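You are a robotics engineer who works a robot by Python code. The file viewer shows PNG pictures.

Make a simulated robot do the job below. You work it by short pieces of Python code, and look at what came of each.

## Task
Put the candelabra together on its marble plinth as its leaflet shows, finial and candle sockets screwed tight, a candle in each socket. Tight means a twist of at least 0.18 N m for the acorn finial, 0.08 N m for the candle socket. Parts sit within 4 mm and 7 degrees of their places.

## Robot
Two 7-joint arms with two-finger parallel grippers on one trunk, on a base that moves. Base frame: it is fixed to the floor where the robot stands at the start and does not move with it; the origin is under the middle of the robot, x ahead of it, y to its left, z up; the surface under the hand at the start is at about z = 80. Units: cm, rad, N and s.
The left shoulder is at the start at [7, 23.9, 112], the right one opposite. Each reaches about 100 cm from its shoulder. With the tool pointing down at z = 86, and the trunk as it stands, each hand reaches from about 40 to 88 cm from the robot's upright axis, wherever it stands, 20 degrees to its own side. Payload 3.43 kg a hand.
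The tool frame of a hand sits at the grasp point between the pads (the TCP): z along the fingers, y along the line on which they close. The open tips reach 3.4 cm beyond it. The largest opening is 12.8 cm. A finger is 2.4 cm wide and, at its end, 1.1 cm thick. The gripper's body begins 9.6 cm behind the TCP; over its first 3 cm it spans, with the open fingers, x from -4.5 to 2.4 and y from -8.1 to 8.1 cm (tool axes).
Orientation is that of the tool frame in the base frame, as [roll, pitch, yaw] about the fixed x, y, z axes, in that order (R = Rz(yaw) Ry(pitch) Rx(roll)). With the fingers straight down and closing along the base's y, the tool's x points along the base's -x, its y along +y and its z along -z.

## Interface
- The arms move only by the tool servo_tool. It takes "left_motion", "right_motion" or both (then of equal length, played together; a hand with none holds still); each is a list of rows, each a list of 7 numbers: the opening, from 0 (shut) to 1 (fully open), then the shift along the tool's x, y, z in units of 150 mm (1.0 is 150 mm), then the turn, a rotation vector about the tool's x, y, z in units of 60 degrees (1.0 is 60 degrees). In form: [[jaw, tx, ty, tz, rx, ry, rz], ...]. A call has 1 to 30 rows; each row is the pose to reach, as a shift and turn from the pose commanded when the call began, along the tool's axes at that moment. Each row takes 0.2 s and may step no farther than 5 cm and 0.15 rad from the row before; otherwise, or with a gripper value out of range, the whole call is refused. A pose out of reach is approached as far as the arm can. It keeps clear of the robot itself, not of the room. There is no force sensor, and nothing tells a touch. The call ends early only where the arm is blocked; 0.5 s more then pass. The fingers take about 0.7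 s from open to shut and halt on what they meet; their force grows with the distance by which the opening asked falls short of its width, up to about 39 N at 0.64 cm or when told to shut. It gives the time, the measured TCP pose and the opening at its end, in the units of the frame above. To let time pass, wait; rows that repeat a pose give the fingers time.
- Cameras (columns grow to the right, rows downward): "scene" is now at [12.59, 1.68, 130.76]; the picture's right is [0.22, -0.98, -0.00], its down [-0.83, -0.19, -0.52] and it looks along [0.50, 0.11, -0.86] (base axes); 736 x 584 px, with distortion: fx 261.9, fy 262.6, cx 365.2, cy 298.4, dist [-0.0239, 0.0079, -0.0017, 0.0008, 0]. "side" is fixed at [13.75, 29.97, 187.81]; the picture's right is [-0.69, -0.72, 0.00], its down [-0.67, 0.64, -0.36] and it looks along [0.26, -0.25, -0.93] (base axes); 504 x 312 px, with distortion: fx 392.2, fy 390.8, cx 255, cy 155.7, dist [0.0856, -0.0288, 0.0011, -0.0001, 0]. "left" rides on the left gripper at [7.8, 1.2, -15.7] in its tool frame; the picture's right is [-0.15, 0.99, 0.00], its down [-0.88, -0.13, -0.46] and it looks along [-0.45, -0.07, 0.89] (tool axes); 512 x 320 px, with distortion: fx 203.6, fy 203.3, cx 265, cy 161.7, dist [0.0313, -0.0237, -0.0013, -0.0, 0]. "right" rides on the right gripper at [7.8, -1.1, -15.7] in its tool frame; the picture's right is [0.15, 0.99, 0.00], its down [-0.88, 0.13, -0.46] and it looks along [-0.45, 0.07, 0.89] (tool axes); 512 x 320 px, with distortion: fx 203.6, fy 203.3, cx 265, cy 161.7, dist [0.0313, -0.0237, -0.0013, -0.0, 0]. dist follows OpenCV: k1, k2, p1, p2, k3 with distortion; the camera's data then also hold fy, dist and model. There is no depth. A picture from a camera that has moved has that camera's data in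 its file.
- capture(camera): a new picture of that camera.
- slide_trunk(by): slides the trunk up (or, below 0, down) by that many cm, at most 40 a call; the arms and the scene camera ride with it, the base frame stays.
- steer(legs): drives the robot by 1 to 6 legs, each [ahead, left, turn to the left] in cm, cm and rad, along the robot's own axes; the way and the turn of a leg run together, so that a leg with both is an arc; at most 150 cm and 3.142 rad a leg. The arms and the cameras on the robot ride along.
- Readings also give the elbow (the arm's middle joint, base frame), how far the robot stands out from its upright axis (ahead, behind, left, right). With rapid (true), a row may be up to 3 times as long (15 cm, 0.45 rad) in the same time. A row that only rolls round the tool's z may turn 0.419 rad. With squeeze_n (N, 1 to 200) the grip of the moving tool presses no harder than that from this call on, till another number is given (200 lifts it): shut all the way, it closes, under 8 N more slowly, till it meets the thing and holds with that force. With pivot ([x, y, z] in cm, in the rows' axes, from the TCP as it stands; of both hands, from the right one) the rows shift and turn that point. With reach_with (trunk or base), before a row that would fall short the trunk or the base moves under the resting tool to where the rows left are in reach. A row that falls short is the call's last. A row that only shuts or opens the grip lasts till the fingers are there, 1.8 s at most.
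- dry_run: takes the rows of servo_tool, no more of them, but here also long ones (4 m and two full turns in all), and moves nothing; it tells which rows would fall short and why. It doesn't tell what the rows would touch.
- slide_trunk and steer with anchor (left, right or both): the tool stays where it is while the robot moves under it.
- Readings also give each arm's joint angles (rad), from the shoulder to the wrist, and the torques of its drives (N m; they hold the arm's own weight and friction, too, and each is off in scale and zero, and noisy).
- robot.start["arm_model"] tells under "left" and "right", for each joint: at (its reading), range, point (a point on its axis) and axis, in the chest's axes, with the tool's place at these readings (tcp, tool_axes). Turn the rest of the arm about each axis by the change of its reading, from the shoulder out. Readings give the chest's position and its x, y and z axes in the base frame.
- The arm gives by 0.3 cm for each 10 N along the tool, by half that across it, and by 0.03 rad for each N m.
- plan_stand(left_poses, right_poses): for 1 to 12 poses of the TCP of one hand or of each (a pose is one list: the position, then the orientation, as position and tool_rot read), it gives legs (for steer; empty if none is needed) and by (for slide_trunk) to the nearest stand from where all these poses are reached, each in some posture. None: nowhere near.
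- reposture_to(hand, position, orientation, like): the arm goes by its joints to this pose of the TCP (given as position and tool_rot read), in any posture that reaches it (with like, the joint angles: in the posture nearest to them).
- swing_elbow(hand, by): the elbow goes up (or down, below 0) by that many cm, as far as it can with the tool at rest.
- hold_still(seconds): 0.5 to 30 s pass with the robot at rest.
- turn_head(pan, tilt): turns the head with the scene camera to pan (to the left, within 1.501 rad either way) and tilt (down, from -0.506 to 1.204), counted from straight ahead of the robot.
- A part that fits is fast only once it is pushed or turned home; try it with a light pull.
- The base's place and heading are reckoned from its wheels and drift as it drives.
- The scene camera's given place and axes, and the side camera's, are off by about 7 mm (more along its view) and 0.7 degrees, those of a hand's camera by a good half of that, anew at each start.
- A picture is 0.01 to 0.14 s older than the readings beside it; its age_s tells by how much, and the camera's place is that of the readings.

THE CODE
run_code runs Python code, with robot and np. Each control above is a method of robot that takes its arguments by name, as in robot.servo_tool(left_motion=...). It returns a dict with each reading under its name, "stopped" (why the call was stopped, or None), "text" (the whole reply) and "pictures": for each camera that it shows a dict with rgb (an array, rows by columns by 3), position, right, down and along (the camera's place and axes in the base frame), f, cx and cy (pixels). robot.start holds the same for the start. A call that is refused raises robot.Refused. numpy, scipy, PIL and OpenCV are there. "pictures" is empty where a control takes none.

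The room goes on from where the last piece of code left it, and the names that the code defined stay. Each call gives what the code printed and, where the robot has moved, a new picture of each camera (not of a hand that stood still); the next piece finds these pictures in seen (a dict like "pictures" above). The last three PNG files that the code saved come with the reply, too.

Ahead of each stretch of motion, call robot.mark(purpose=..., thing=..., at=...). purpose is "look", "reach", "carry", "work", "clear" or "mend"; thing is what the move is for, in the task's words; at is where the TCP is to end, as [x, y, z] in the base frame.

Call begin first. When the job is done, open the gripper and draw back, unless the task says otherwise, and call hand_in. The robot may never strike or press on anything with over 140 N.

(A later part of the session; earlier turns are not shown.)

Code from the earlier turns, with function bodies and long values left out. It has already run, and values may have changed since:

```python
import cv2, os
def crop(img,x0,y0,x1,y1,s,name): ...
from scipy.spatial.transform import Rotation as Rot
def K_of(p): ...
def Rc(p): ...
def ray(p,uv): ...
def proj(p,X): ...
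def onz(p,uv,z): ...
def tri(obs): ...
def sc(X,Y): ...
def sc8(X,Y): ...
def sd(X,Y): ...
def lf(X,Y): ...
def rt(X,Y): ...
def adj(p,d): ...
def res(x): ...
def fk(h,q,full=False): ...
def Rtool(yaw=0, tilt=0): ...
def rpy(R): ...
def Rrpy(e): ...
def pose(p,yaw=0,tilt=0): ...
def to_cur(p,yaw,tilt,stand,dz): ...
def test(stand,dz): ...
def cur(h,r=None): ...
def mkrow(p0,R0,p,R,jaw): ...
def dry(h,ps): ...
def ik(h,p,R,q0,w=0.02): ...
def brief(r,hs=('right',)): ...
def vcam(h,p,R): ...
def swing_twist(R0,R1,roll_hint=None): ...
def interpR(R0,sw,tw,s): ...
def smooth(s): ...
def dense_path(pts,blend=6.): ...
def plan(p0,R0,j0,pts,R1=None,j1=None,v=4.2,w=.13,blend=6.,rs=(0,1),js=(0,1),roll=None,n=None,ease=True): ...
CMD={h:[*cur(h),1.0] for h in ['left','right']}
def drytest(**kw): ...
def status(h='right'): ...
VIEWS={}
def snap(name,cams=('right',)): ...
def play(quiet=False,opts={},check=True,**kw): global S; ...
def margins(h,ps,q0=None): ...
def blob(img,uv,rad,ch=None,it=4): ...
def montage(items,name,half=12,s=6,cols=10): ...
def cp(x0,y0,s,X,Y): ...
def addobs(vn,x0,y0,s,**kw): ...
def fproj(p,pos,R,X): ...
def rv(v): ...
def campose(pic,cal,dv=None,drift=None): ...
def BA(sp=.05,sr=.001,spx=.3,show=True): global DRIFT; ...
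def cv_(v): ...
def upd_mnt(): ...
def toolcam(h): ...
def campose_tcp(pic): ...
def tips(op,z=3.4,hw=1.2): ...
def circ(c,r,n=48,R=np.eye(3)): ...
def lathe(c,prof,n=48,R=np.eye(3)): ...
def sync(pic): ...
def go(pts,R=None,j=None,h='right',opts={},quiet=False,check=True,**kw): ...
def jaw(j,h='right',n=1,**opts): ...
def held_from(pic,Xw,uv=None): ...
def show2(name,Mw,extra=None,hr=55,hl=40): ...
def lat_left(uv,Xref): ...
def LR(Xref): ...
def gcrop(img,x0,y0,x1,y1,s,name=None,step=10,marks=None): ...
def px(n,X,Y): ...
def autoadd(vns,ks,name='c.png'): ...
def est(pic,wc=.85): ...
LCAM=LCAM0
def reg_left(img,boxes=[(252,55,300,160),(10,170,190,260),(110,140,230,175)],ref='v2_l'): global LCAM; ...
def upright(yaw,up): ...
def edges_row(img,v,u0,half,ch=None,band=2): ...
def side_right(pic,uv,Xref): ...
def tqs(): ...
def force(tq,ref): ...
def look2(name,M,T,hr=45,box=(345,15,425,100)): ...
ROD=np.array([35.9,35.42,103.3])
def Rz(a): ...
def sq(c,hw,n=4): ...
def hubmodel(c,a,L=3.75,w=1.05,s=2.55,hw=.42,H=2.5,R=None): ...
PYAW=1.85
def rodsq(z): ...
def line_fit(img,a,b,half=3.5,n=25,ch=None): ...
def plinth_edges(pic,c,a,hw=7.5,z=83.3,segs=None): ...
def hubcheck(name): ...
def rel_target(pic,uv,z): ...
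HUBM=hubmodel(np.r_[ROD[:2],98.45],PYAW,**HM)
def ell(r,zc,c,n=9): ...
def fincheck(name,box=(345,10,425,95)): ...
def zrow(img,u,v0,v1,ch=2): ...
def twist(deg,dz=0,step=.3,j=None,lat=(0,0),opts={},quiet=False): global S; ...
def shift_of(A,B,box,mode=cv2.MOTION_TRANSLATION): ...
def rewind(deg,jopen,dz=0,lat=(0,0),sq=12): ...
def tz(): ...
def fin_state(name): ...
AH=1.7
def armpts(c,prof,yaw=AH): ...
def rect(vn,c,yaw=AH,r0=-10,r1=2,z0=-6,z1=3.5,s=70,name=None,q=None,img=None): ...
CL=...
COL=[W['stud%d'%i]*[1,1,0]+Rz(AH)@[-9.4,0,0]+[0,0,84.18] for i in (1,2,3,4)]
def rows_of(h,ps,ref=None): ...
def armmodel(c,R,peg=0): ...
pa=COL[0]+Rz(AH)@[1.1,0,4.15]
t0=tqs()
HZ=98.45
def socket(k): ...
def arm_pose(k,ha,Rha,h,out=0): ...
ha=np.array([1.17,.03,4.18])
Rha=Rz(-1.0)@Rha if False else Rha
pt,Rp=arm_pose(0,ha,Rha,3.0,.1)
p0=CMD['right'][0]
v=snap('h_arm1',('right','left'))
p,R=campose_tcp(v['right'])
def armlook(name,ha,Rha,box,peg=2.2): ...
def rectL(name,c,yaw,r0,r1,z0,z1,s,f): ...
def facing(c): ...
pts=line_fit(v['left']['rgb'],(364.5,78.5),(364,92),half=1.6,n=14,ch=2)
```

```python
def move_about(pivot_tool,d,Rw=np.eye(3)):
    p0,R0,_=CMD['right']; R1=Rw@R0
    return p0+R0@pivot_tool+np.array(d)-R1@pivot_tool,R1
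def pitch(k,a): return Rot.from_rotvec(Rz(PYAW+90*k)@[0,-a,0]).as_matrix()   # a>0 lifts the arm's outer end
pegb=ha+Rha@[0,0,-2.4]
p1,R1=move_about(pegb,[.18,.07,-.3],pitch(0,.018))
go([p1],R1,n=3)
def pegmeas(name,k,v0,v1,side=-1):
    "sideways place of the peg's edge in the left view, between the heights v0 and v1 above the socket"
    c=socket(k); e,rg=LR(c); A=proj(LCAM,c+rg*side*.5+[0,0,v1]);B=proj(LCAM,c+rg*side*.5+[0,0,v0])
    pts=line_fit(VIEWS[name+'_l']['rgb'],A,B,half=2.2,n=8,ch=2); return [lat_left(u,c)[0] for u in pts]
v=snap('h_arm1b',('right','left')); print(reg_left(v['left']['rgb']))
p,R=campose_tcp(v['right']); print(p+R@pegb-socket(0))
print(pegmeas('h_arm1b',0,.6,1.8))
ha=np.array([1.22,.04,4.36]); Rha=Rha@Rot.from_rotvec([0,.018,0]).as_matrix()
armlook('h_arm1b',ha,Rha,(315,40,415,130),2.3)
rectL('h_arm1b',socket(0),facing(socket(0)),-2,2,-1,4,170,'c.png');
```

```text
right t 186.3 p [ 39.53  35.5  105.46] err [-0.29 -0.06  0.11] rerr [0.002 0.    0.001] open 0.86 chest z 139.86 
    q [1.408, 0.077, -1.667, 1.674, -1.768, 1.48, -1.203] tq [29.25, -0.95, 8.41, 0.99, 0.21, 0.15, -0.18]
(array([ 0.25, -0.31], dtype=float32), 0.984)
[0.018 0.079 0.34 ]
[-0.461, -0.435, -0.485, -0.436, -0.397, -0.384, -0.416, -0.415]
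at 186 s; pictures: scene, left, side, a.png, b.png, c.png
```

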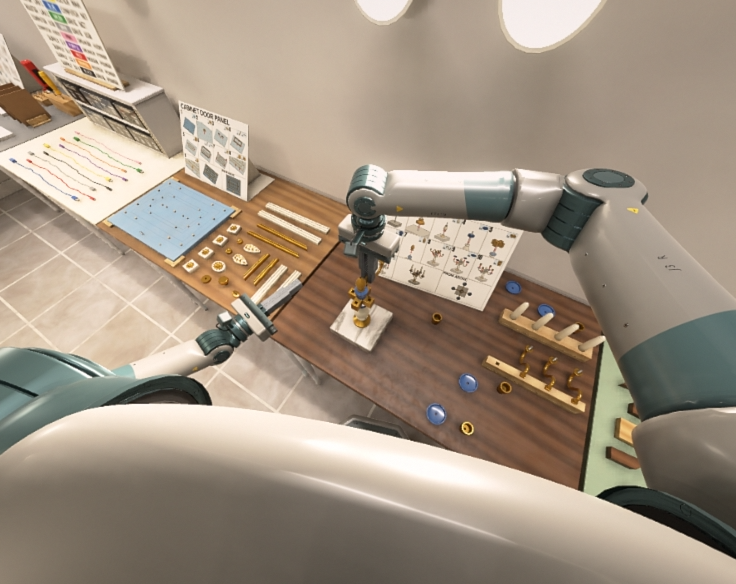

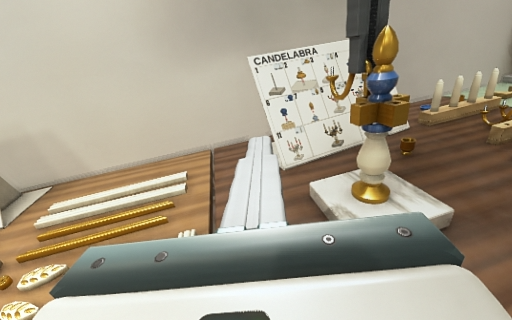

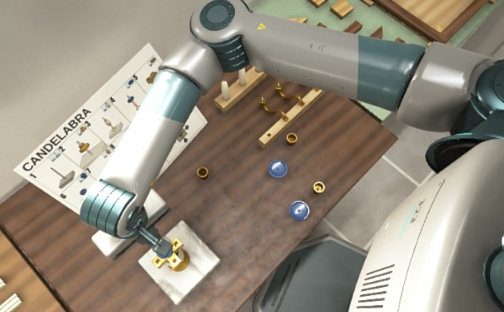

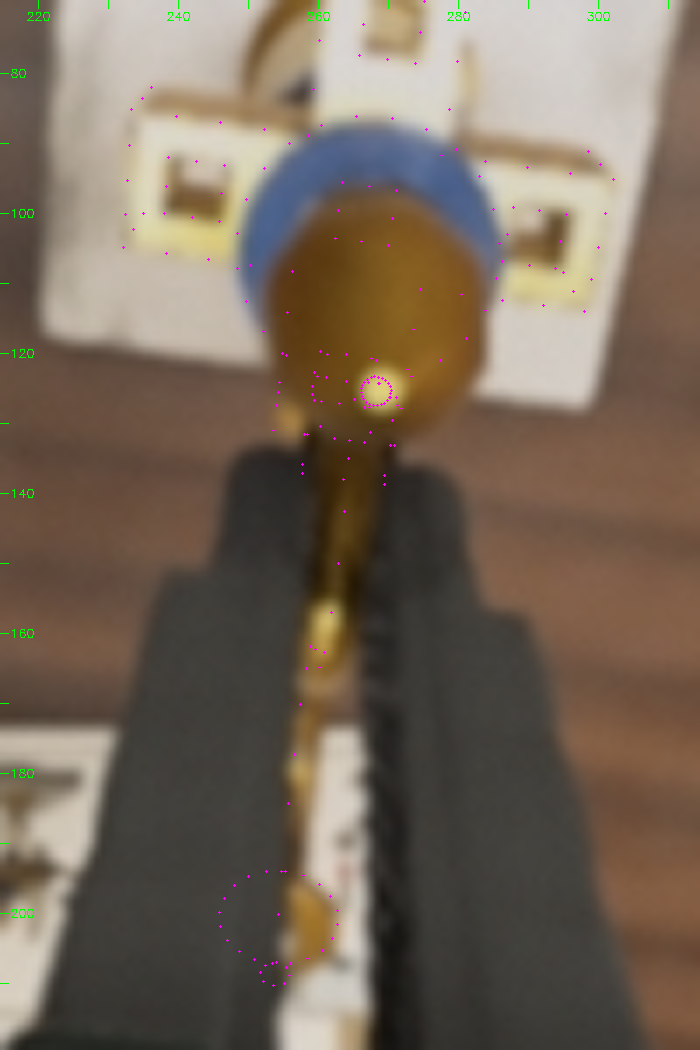

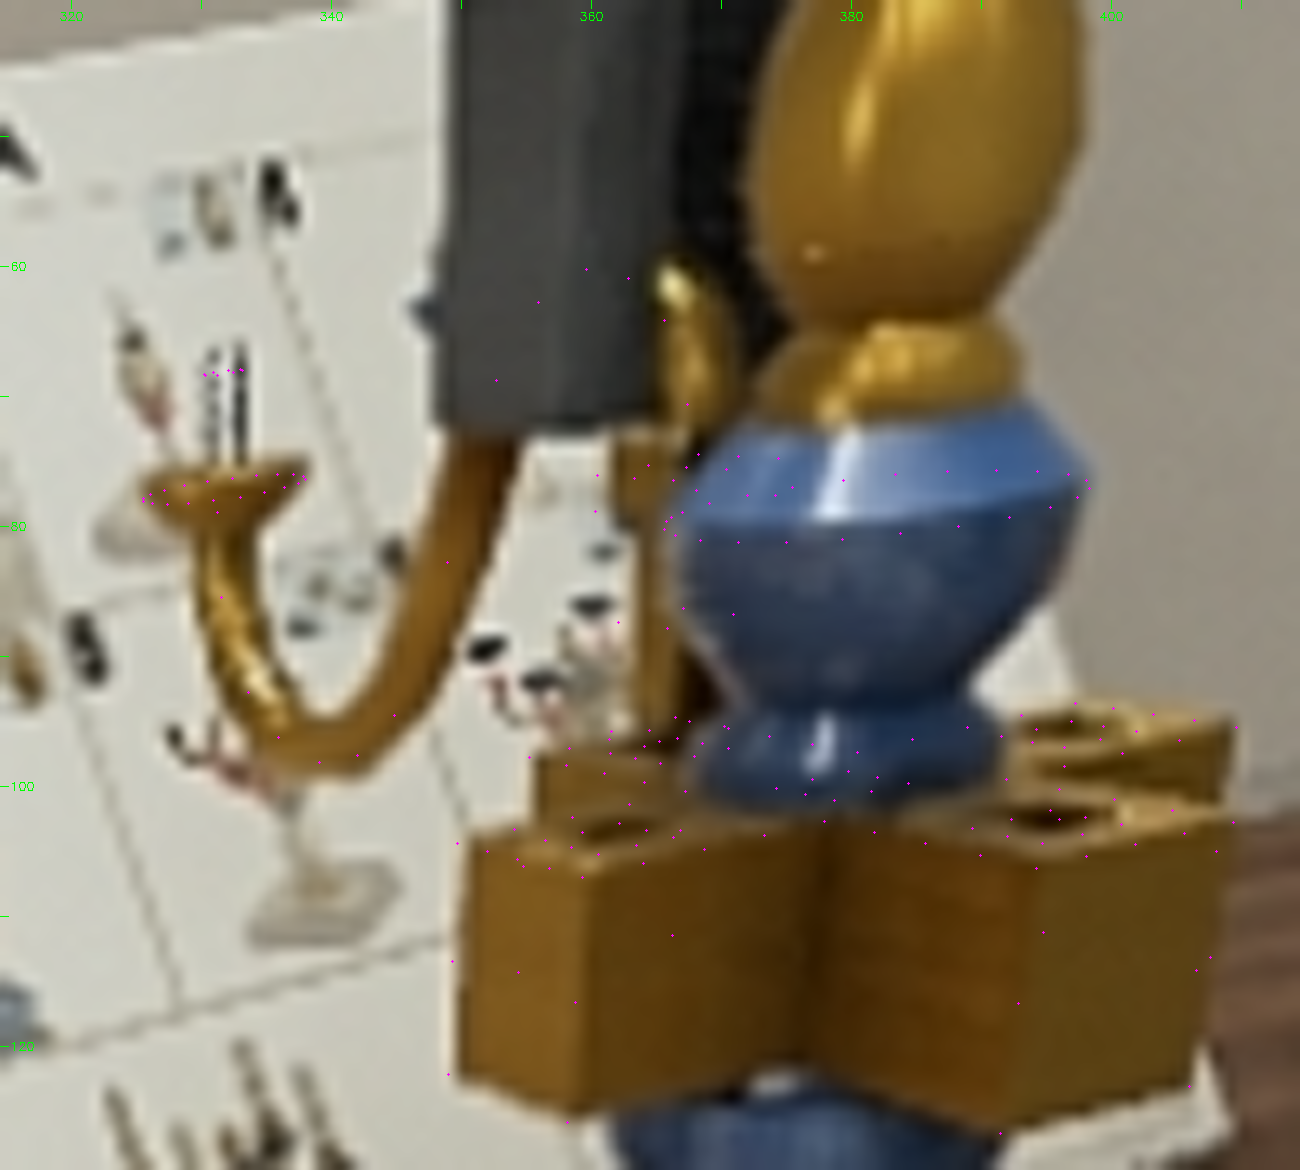

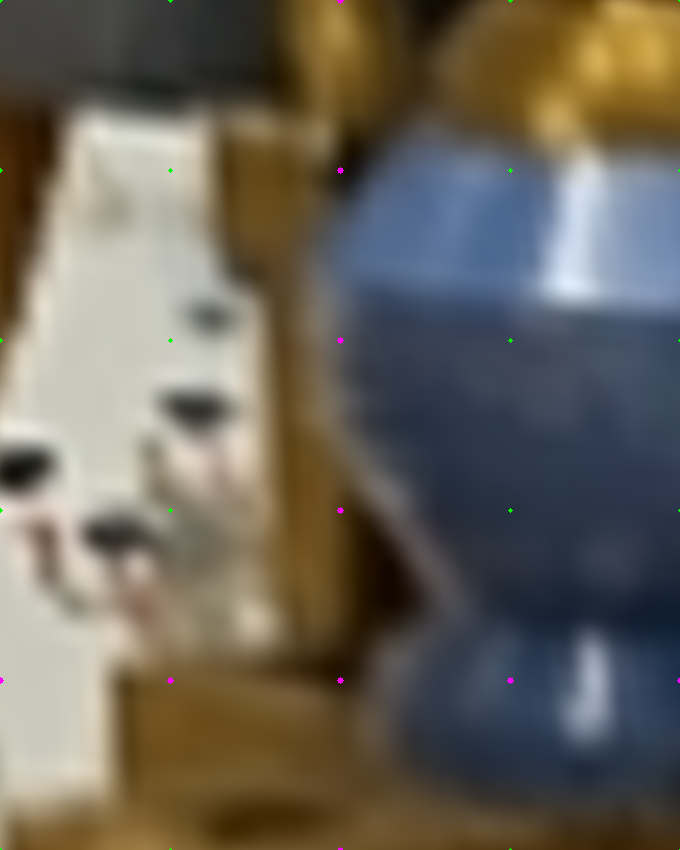

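```python
t0=tqs(); p0=CMD['right'][0]
go([p0+[.07,-.04,-.05],p0+[.07,-.04,-.7]],n=4,blend=.03,ease=False); print(force(tqs(),t0))
v=snap('h_arm1c',('right','left')); print(reg_left(v['left']['rgb']))
p,R=campose_tcp(v['right']); print(p+R@pegb-socket(0))
rectL('h_arm1c',socket(0),facing(socket(0)),-2,2,-1,4,170,'c.png');
```

```text
right t 187.5 p [ 39.74  35.53 104.71] err [-0.15  0.01  0.06] rerr [-0.001  0.002 -0.001] open 0.86 chest z 139.86 
    q [1.4, 0.077, -1.674, 1.663, -1.775, 1.473, -1.21] tq [28.3, -2.22, 8.04, 0.47, 0.23, 0.12, -0.06]
[ 0.3 -0.3  1.6]
(array([ 0.25, -0.29], dtype=float32), 0.985)
[ 0.215 -0.015 -0.373]
at 187 s; pictures: scene, right, side, c.png
```

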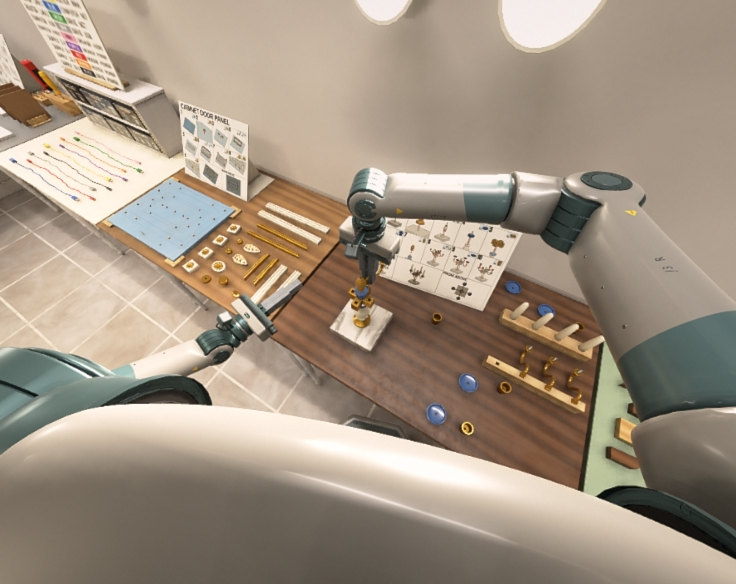

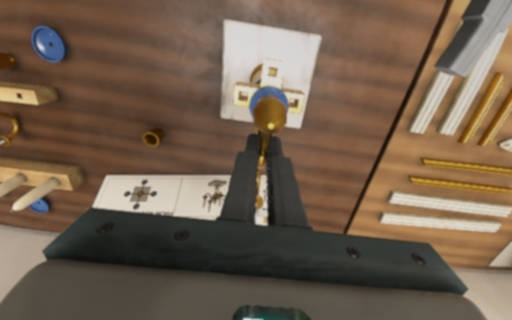

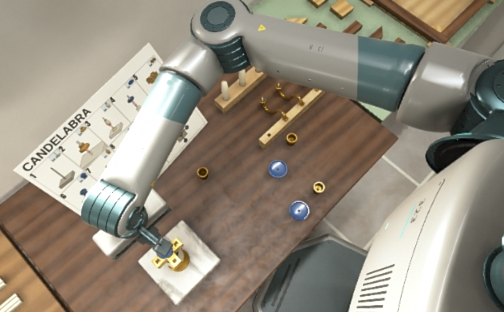

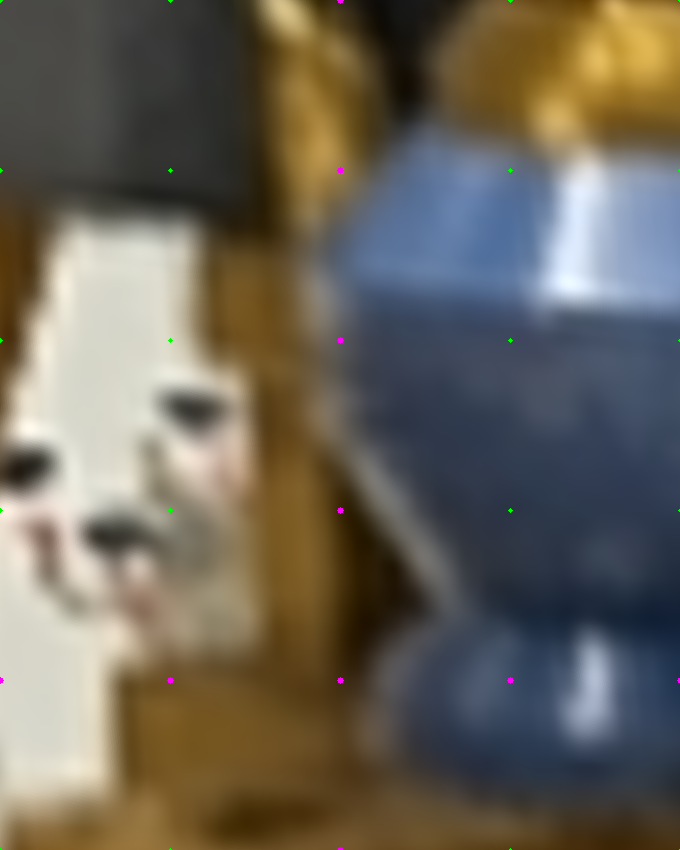

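```python
def zt(): return round(cur('right')[0][2],2)
go([CMD['right'][0]+[0,0,-1.5]],v=.5,quiet=True); print(zt(),CMD['right'][0][2].round(2),force(tqs(),t0))
robot.mark(purpose='work',thing='first arm',at=list(map(float,CMD['right'][0]-[0,0,.4])))
for i in range(3):
    go([CMD['right'][0]+[0,0,-.35]],n=2,quiet=True); f=force(tqs(),t0); print(zt(),CMD['right'][0][2].round(2),f)
    if f[2]>14: break
status()
v=snap('h_arm1d',('right','left')); print(reg_left(v['left']['rgb']))
rectL('h_arm1d',socket(0),facing(socket(0)),-2,2,-1,4,170,'c.png');
armlook('h_arm1d',ha,Rha,(315,60,415,150),0)
```

```text
103.57 103.15 [-3.4 -2.5  9.7]
103.51 102.8 [-4.4 -2.1 12.6]
103.19 102.45 [-4.  -3.9 15.4]
right t 190.2 p [ 39.73  35.57 103.19] err [-0.16  0.05  0.74] rerr [-0.002  0.001  0.001] open 0.86 chest z 140.02 
    q [1.379, 0.072, -1.689, 1.641, -1.794, 1.456, -1.223] tq [23.94, 0.0, 4.07, -1.87, -0.92, -0.35, -0.12]
(array([0.07, 0.  ], dtype=float32), 0.994)
at 190 s; pictures: scene, right, left, side, c.png, a.png, b.png
```

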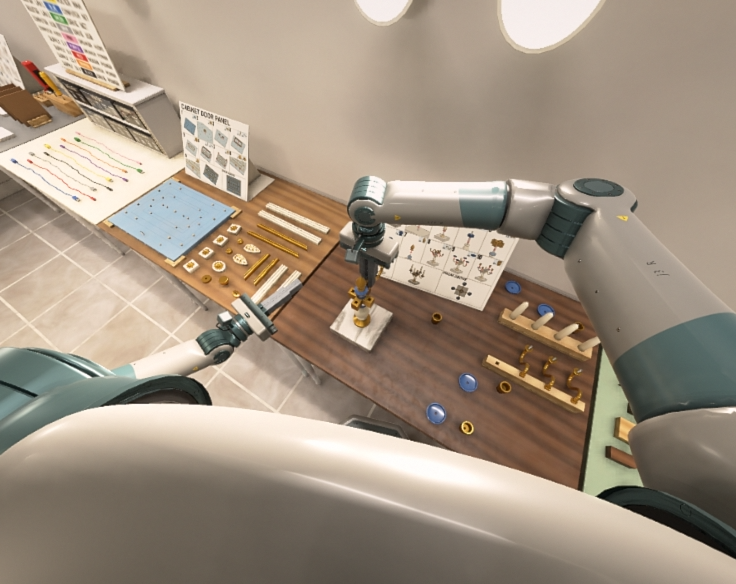

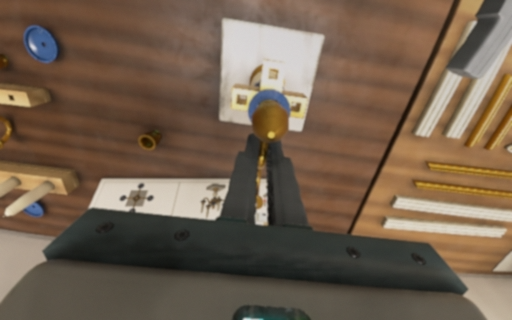

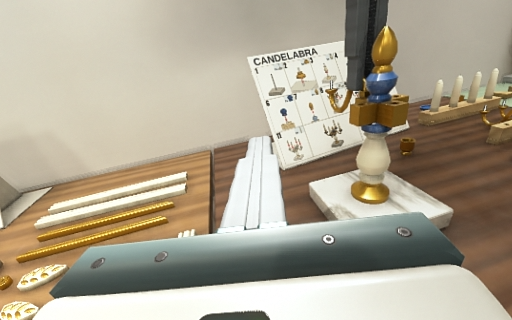

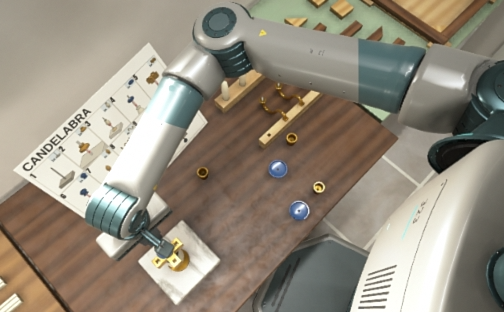

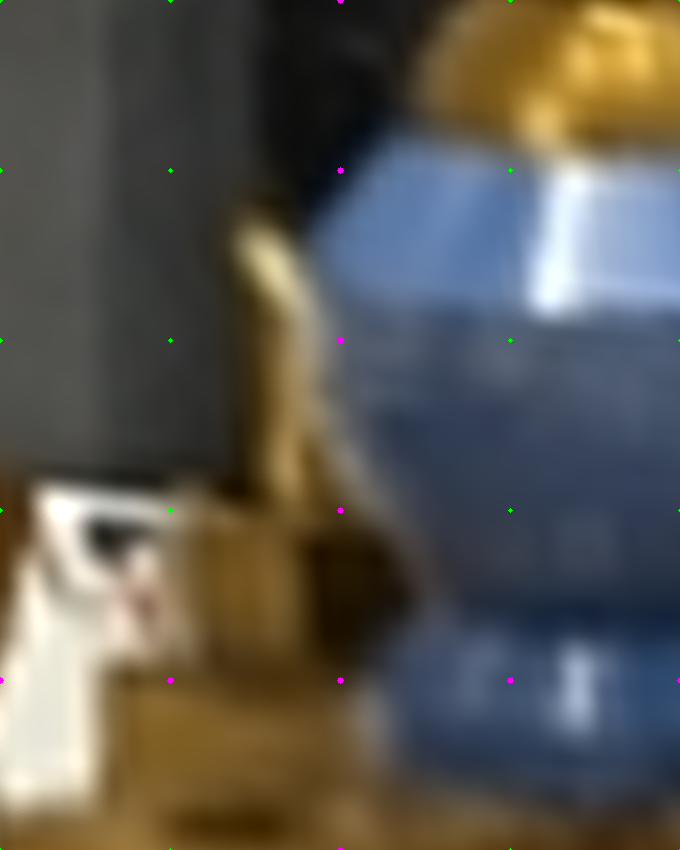

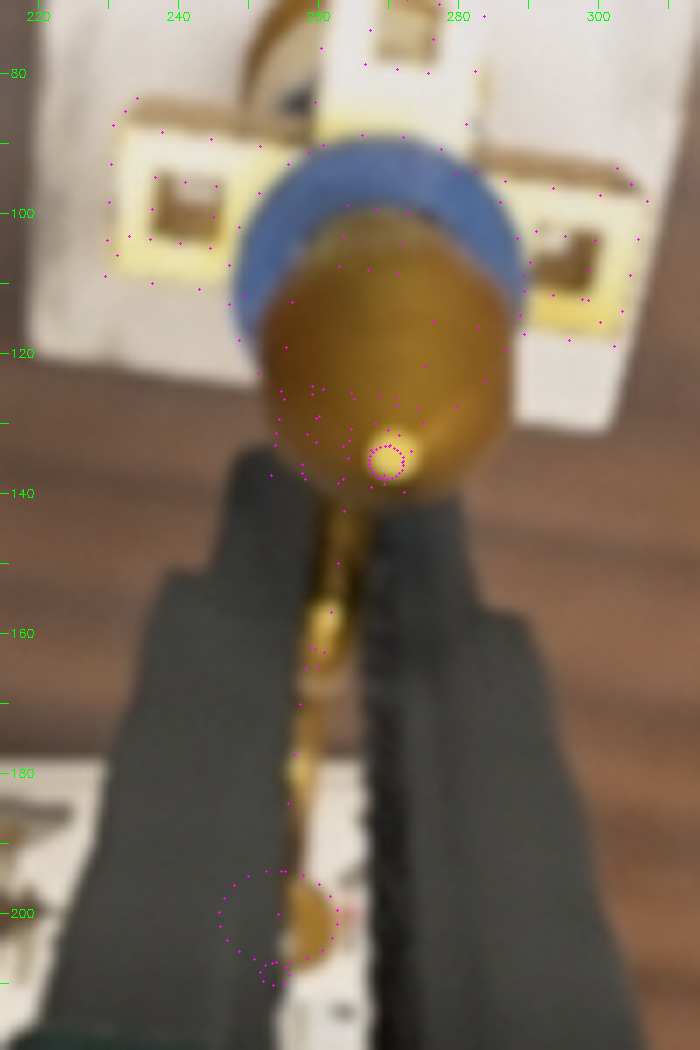

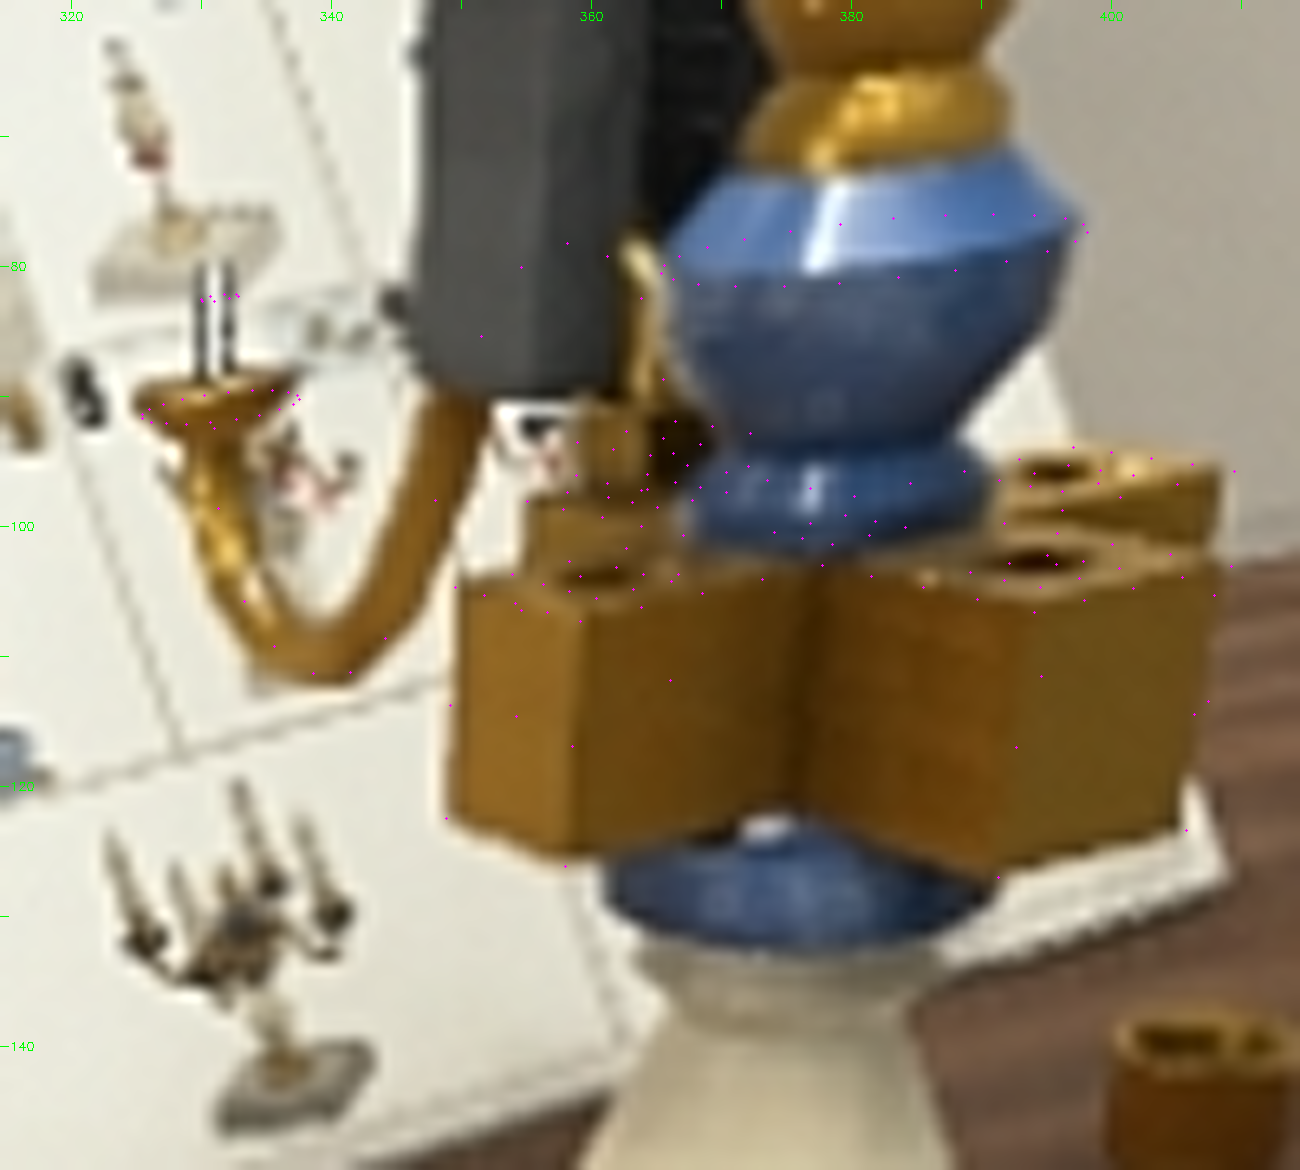

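```python
go([CMD['right'][0]+[-.13,-.13,-.45]],n=3,quiet=True); f=force(tqs(),t0); print(zt(),CMD['right'][0][2].round(2),f)
go([CMD['right'][0]+[f[0]*.02,f[1]*.02,-.3]],n=2,quiet=True); f=force(tqs(),t0); print(zt(),CMD['right'][0][2].round(2),f)
status()
v=snap('h_arm1e',('right','left')); print(reg_left(v['left']['rgb']))
rectL('h_arm1e',socket(0),facing(socket(0)),-2,2,-1,4,170,'c.png');
```

```text
102.91 102.0 [-1.5 -1.5 19. ]
102.91 101.7 [-0.9 -1.  25.3]
right t 191.4 p [ 39.62  35.47 102.91] err [-0.11  0.11  1.21] rerr [ 0.007 -0.006  0.001] open 0.86 chest z 140.04 
    q [1.375, 0.073, -1.693, 1.649, -1.806, 1.45, -1.215] tq [17.73, 1.21, 0.09, -1.47, 0.21, 0.01, -0.14]
(array([0.09, 0.06], dtype=float32), 0.994)
at 191 s; pictures: scene, side, c.png
```

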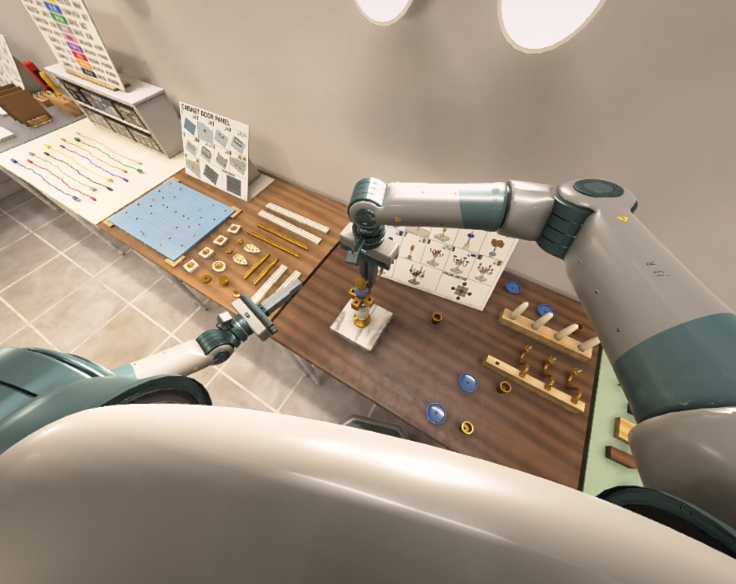

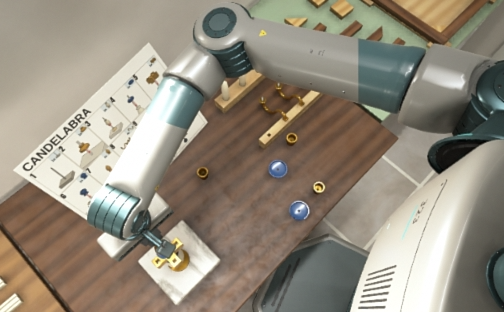

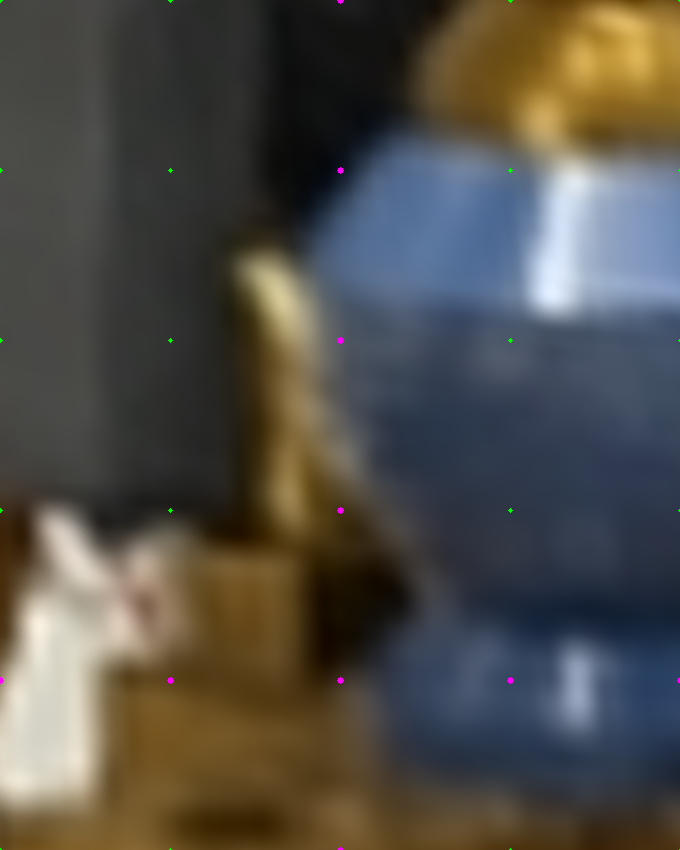

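```python
def gshift(A,B,box):
    x0,y0,x1,y1=box; f=lambda I:(I[...,0].astype(np.float32)-I[...,2].astype(np.float32))/(I.astype(np.float32).mean()/100)
    w=np.array([[1,0,x0],[0,1,y0]],np.float32)
    cc,w=cv2.findTransformECC(f(A)[y0:y1,x0:x1],f(B),w,cv2.MOTION_TRANSLATION,(3,80,1e-5),None,3)
    return np.array([w[0,2]-x0,w[1,2]-y0]).round(2)
A=v['left']['rgb']
def armshift(name,box=(323,88,350,117)):
    B=snap(name,('left',))['left']['rgb']; print(name,'z',zt(),'F',force(tqs(),t0),'arm',gshift(A,B,box),'hub',gshift(A,B,(385,92,412,130)))
go([CMD['right'][0]+[0,0,-.35]],n=2,quiet=True); armshift('p1')
go([np.r_[CMD['right'][0][:2]+[.06,.06],102.91+.3]],n=4,quiet=True); armshift('p2')
```

```text
p1 z 102.89 F [-0.3  0.1 33.8] arm [-0.14  0.11] hub [-0.14  0.01]
p2 z 102.9 F [-2.2  3.6 -5.7] arm [ 0.95 -0.37] hub [ 1.41 -0.41]
at 193 s; pictures: scene, left, side
```

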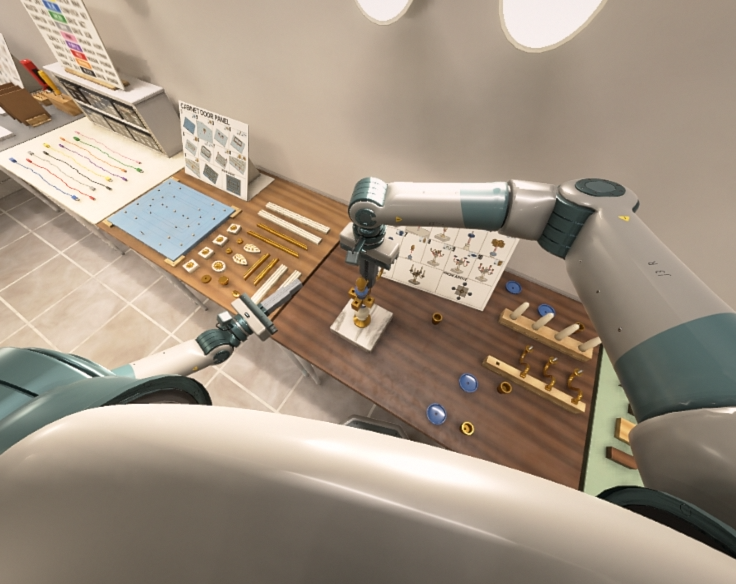

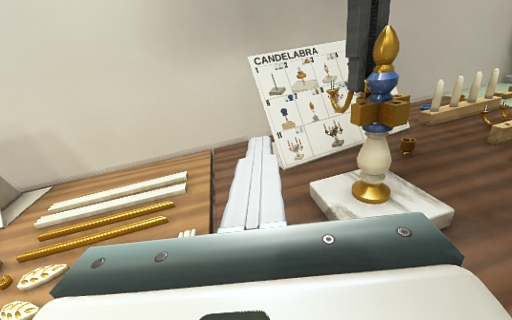

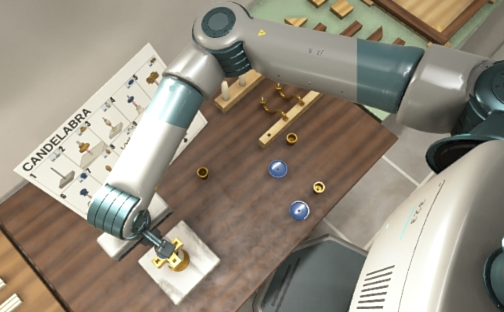

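```python
def release_arm(k,thing):
    p0,R0,_=CMD['right']
    robot.mark(purpose='clear',thing=thing,at=list(map(float,p0+[0,0,5])))
    play(check=False,quiet=True,right=[(p0+[0,0,-.25],R0,2.6/12.8)]*2); status()
def approach_arm(i,thing,via,roll=None):
    p0=CMD['right'][0]; Ra=Rtool(AH,0); pa=COL[i]+Rz(AH)@[1.1,0,4.15]
    robot.mark(purpose='reach',thing=thing,at=list(map(float,pa)))
    go(via+[pa+[0,1,10],pa+[0,0,4.0]],Ra,3.0/12.8,blend=4,rs=(.14,.9),js=(.3,.6),roll=roll,w=.135)
    v=snap('a_arm%d'%(i+1),('right','left')); print(reg_left(v['left']['rgb']))
    q=cv_('a_arm%d_r'%(i+1)); print(campose_tcp(v['right'])[0]-CMD['right'][0])
    gcrop(v['right']['rgb'],215,95,315,215,9,'a.png',marks=proj(q,armmodel(COL[i],Rz(AH))))
    return v
release_arm(0,'first arm'); p0=CMD['right'][0]
v=approach_arm(1,'second arm',[p0+[.3,0,6],[43,22,109]])
gcrop(v['left']['rgb'],315,60,415,150,12,'b.png',marks=proj(LCAM,np.vstack([HUBM,armmodel(socket(0)+[0,0,.2],Rz(PYAW))])));
```

```text
right t 193.9 p [ 39.78  35.4  103.04] err [-0.01 -0.02  0.08] rerr [ 0.001 -0.003  0.   ] open 2.65 chest z 139.96 
    q [1.381, 0.077, -1.691, 1.655, -1.801, 1.454, -1.213] tq [27.81, -2.43, 7.97, 0.92, 0.42, 0.24, -0.13]
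right t 198.3 p [ 46.88 -12.65  92.18] err [ 0.26  0.06 -0.15] rerr [ 0.001 -0.001 -0.   ] open 3.06 chest z 140.14 
    q [1.182, 1.173, -1.845, 2.091, -2.058, 1.119, -1.765] tq [17.17, 5.57, 6.29, 2.74, 0.37, 0.25, 0.0]
(array([-0.07, -0.17], dtype=float32), 0.997)
[ 0.117  0.07  -0.169]
at 198 s; pictures: scene, right, left, side, a.png, b.png
```

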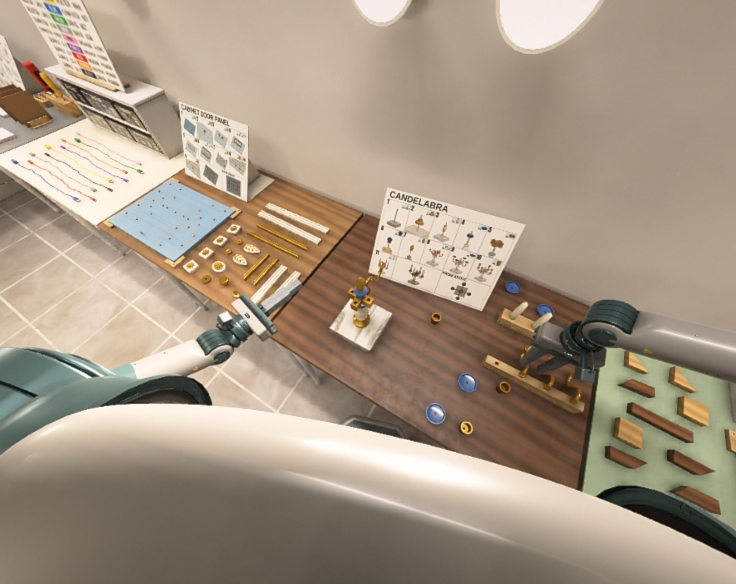

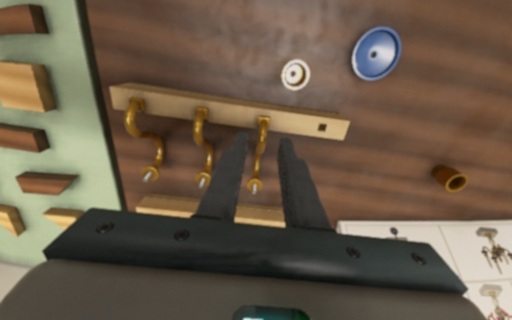

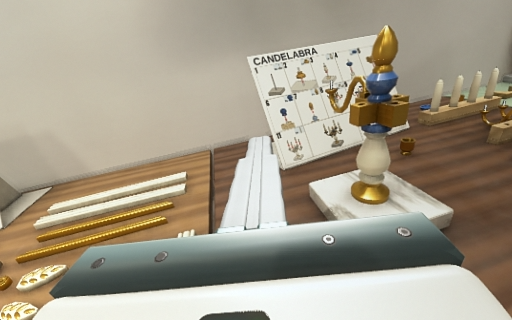

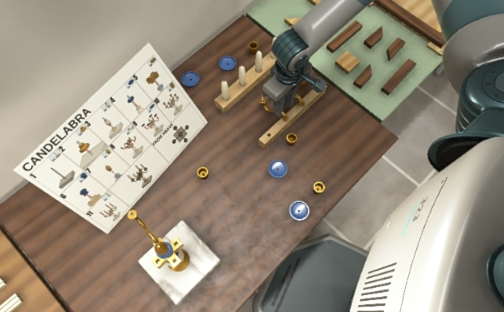

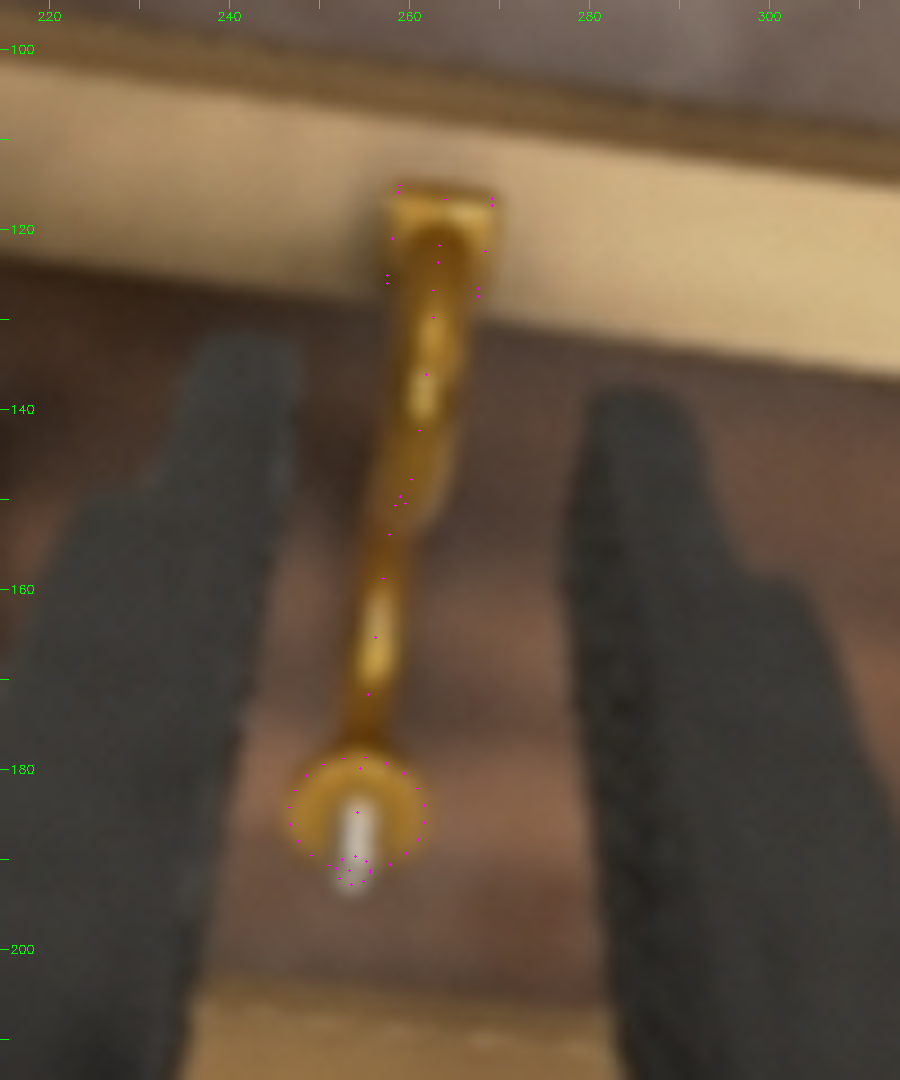

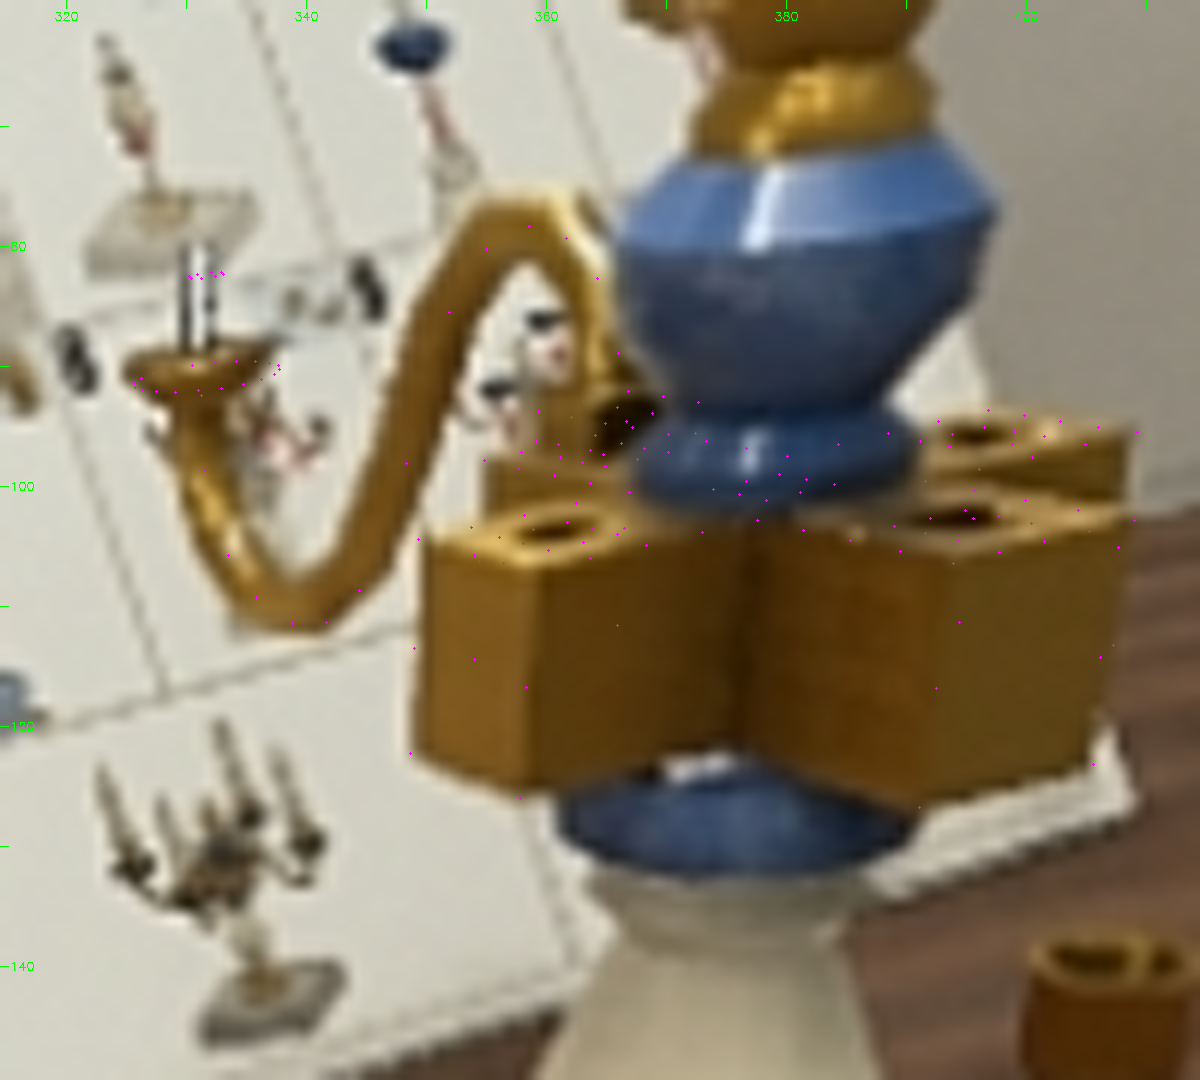

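```python
def pick_arm(i,d):
    global t0
    pa=COL[i]+Rz(AH)@[1.1,0,4.15]
    go([pa+d],v=1.8,j=2.2/12.8,quiet=True); t0=tqs()
    jaw(0,n=3,squeeze_n=200); print(force(tqs(),t0))
    v=snap('g_arm%d'%(i+1),('right',)); p,R=est(v['right'],.6)
    # collar in the hand, against the first arm's grip picture
    sh=gshift(VIEWS['g_arm1b_r']['rgb'],v['right']['rgb'],(259,124,272,133)); print('collar shift',sh)
    ha=R.T@(COL[i]-[0,0,.2]-p); print(ha)
    Rha=R.T@Rz(AH)@Rot.from_rotvec([0,.03,0]).as_matrix()
    return ha,Rha,v
ha2,Rha2,v=pick_arm(1,[-.12,-.05,.08])
ha2=np.array([ha2[0]+.1,.04,ha2[2]])
k=3; pt,Rp=arm_pose(k,ha2,Rha2,3.0,.1)
robot.mark(purpose='carry',thing='second arm',at=list(map(float,arm_pose(k,ha2,Rha2,0)[0])))
p0=CMD['right'][0]
go([p0+[0,0,3.2]],v=1.1,quiet=True); print(force(tqs(),t0))
v=snap('g_arm2b',('right',)); print(gshift(VIEWS['g_arm1b_r']['rgb'],v['right']['rgb'],(257,116,273,134)),gshift(VIEWS['g_arm1b_r']['rgb'],v['right']['rgb'],(255,193,266,210)))
gcrop(v['right']['rgb'],225,100,305,220,9,'c.png',marks=proj(toolcam('right'),armmodel(ha2,Rha2,2.3)))
go([p0+[0,1,12],pt+[2,-12,1.5],pt+[0,-1.5,1],pt],Rp,blend=5,v=4,rs=(.12,.85))
v=snap('h_arm2',('right','left')); print(reg_left(v['left']['rgb']))
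p,R=campose_tcp(v['right']); print(p+R@(ha2+Rha2@[0,0,-2.3])-socket(k))
armlook('h_arm2',ha2,Rha2,(370,40,480,130),2.3)
```

```text
right t 201.0 p [ 46.53 -12.85  88.33] err [ 0.03 -0.09 -0.08] rerr [ 0.005 -0.003 -0.002] open 1.33 chest z 139.94 
    q [1.143, 1.136, -1.892, 2.026, -2.11, 1.038, -1.747] tq [16.39, 7.31, 5.86, 2.59, 0.34, 0.39, -0.08]
[ 0.2  1.  -1. ]
collar shift [-0.38  1.33]
[1.056 0.141 4.372]
[ 0.5 -0.1 -2.2]
[-0.29 -0.31] [-0.82  0.84]
right t 207.5 p [ 35.96  31.66 105.61] err [ 0.   -0.05 -0.25] rerr [ 0.003 -0.004  0.003] open 0.86 chest z 140.16 
    q [1.304, 0.119, -1.566, 1.831, -1.829, 1.642, 0.454] tq [26.88, -2.26, 8.3, 2.16, 0.3, 0.15, -0.12]
(array([ 0.28, -0.3 ], dtype=float32), 0.991)
[0.026 0.019 0.643]
at 208 s; pictures: scene, right, left, side, c.png, a.png, b.png
```

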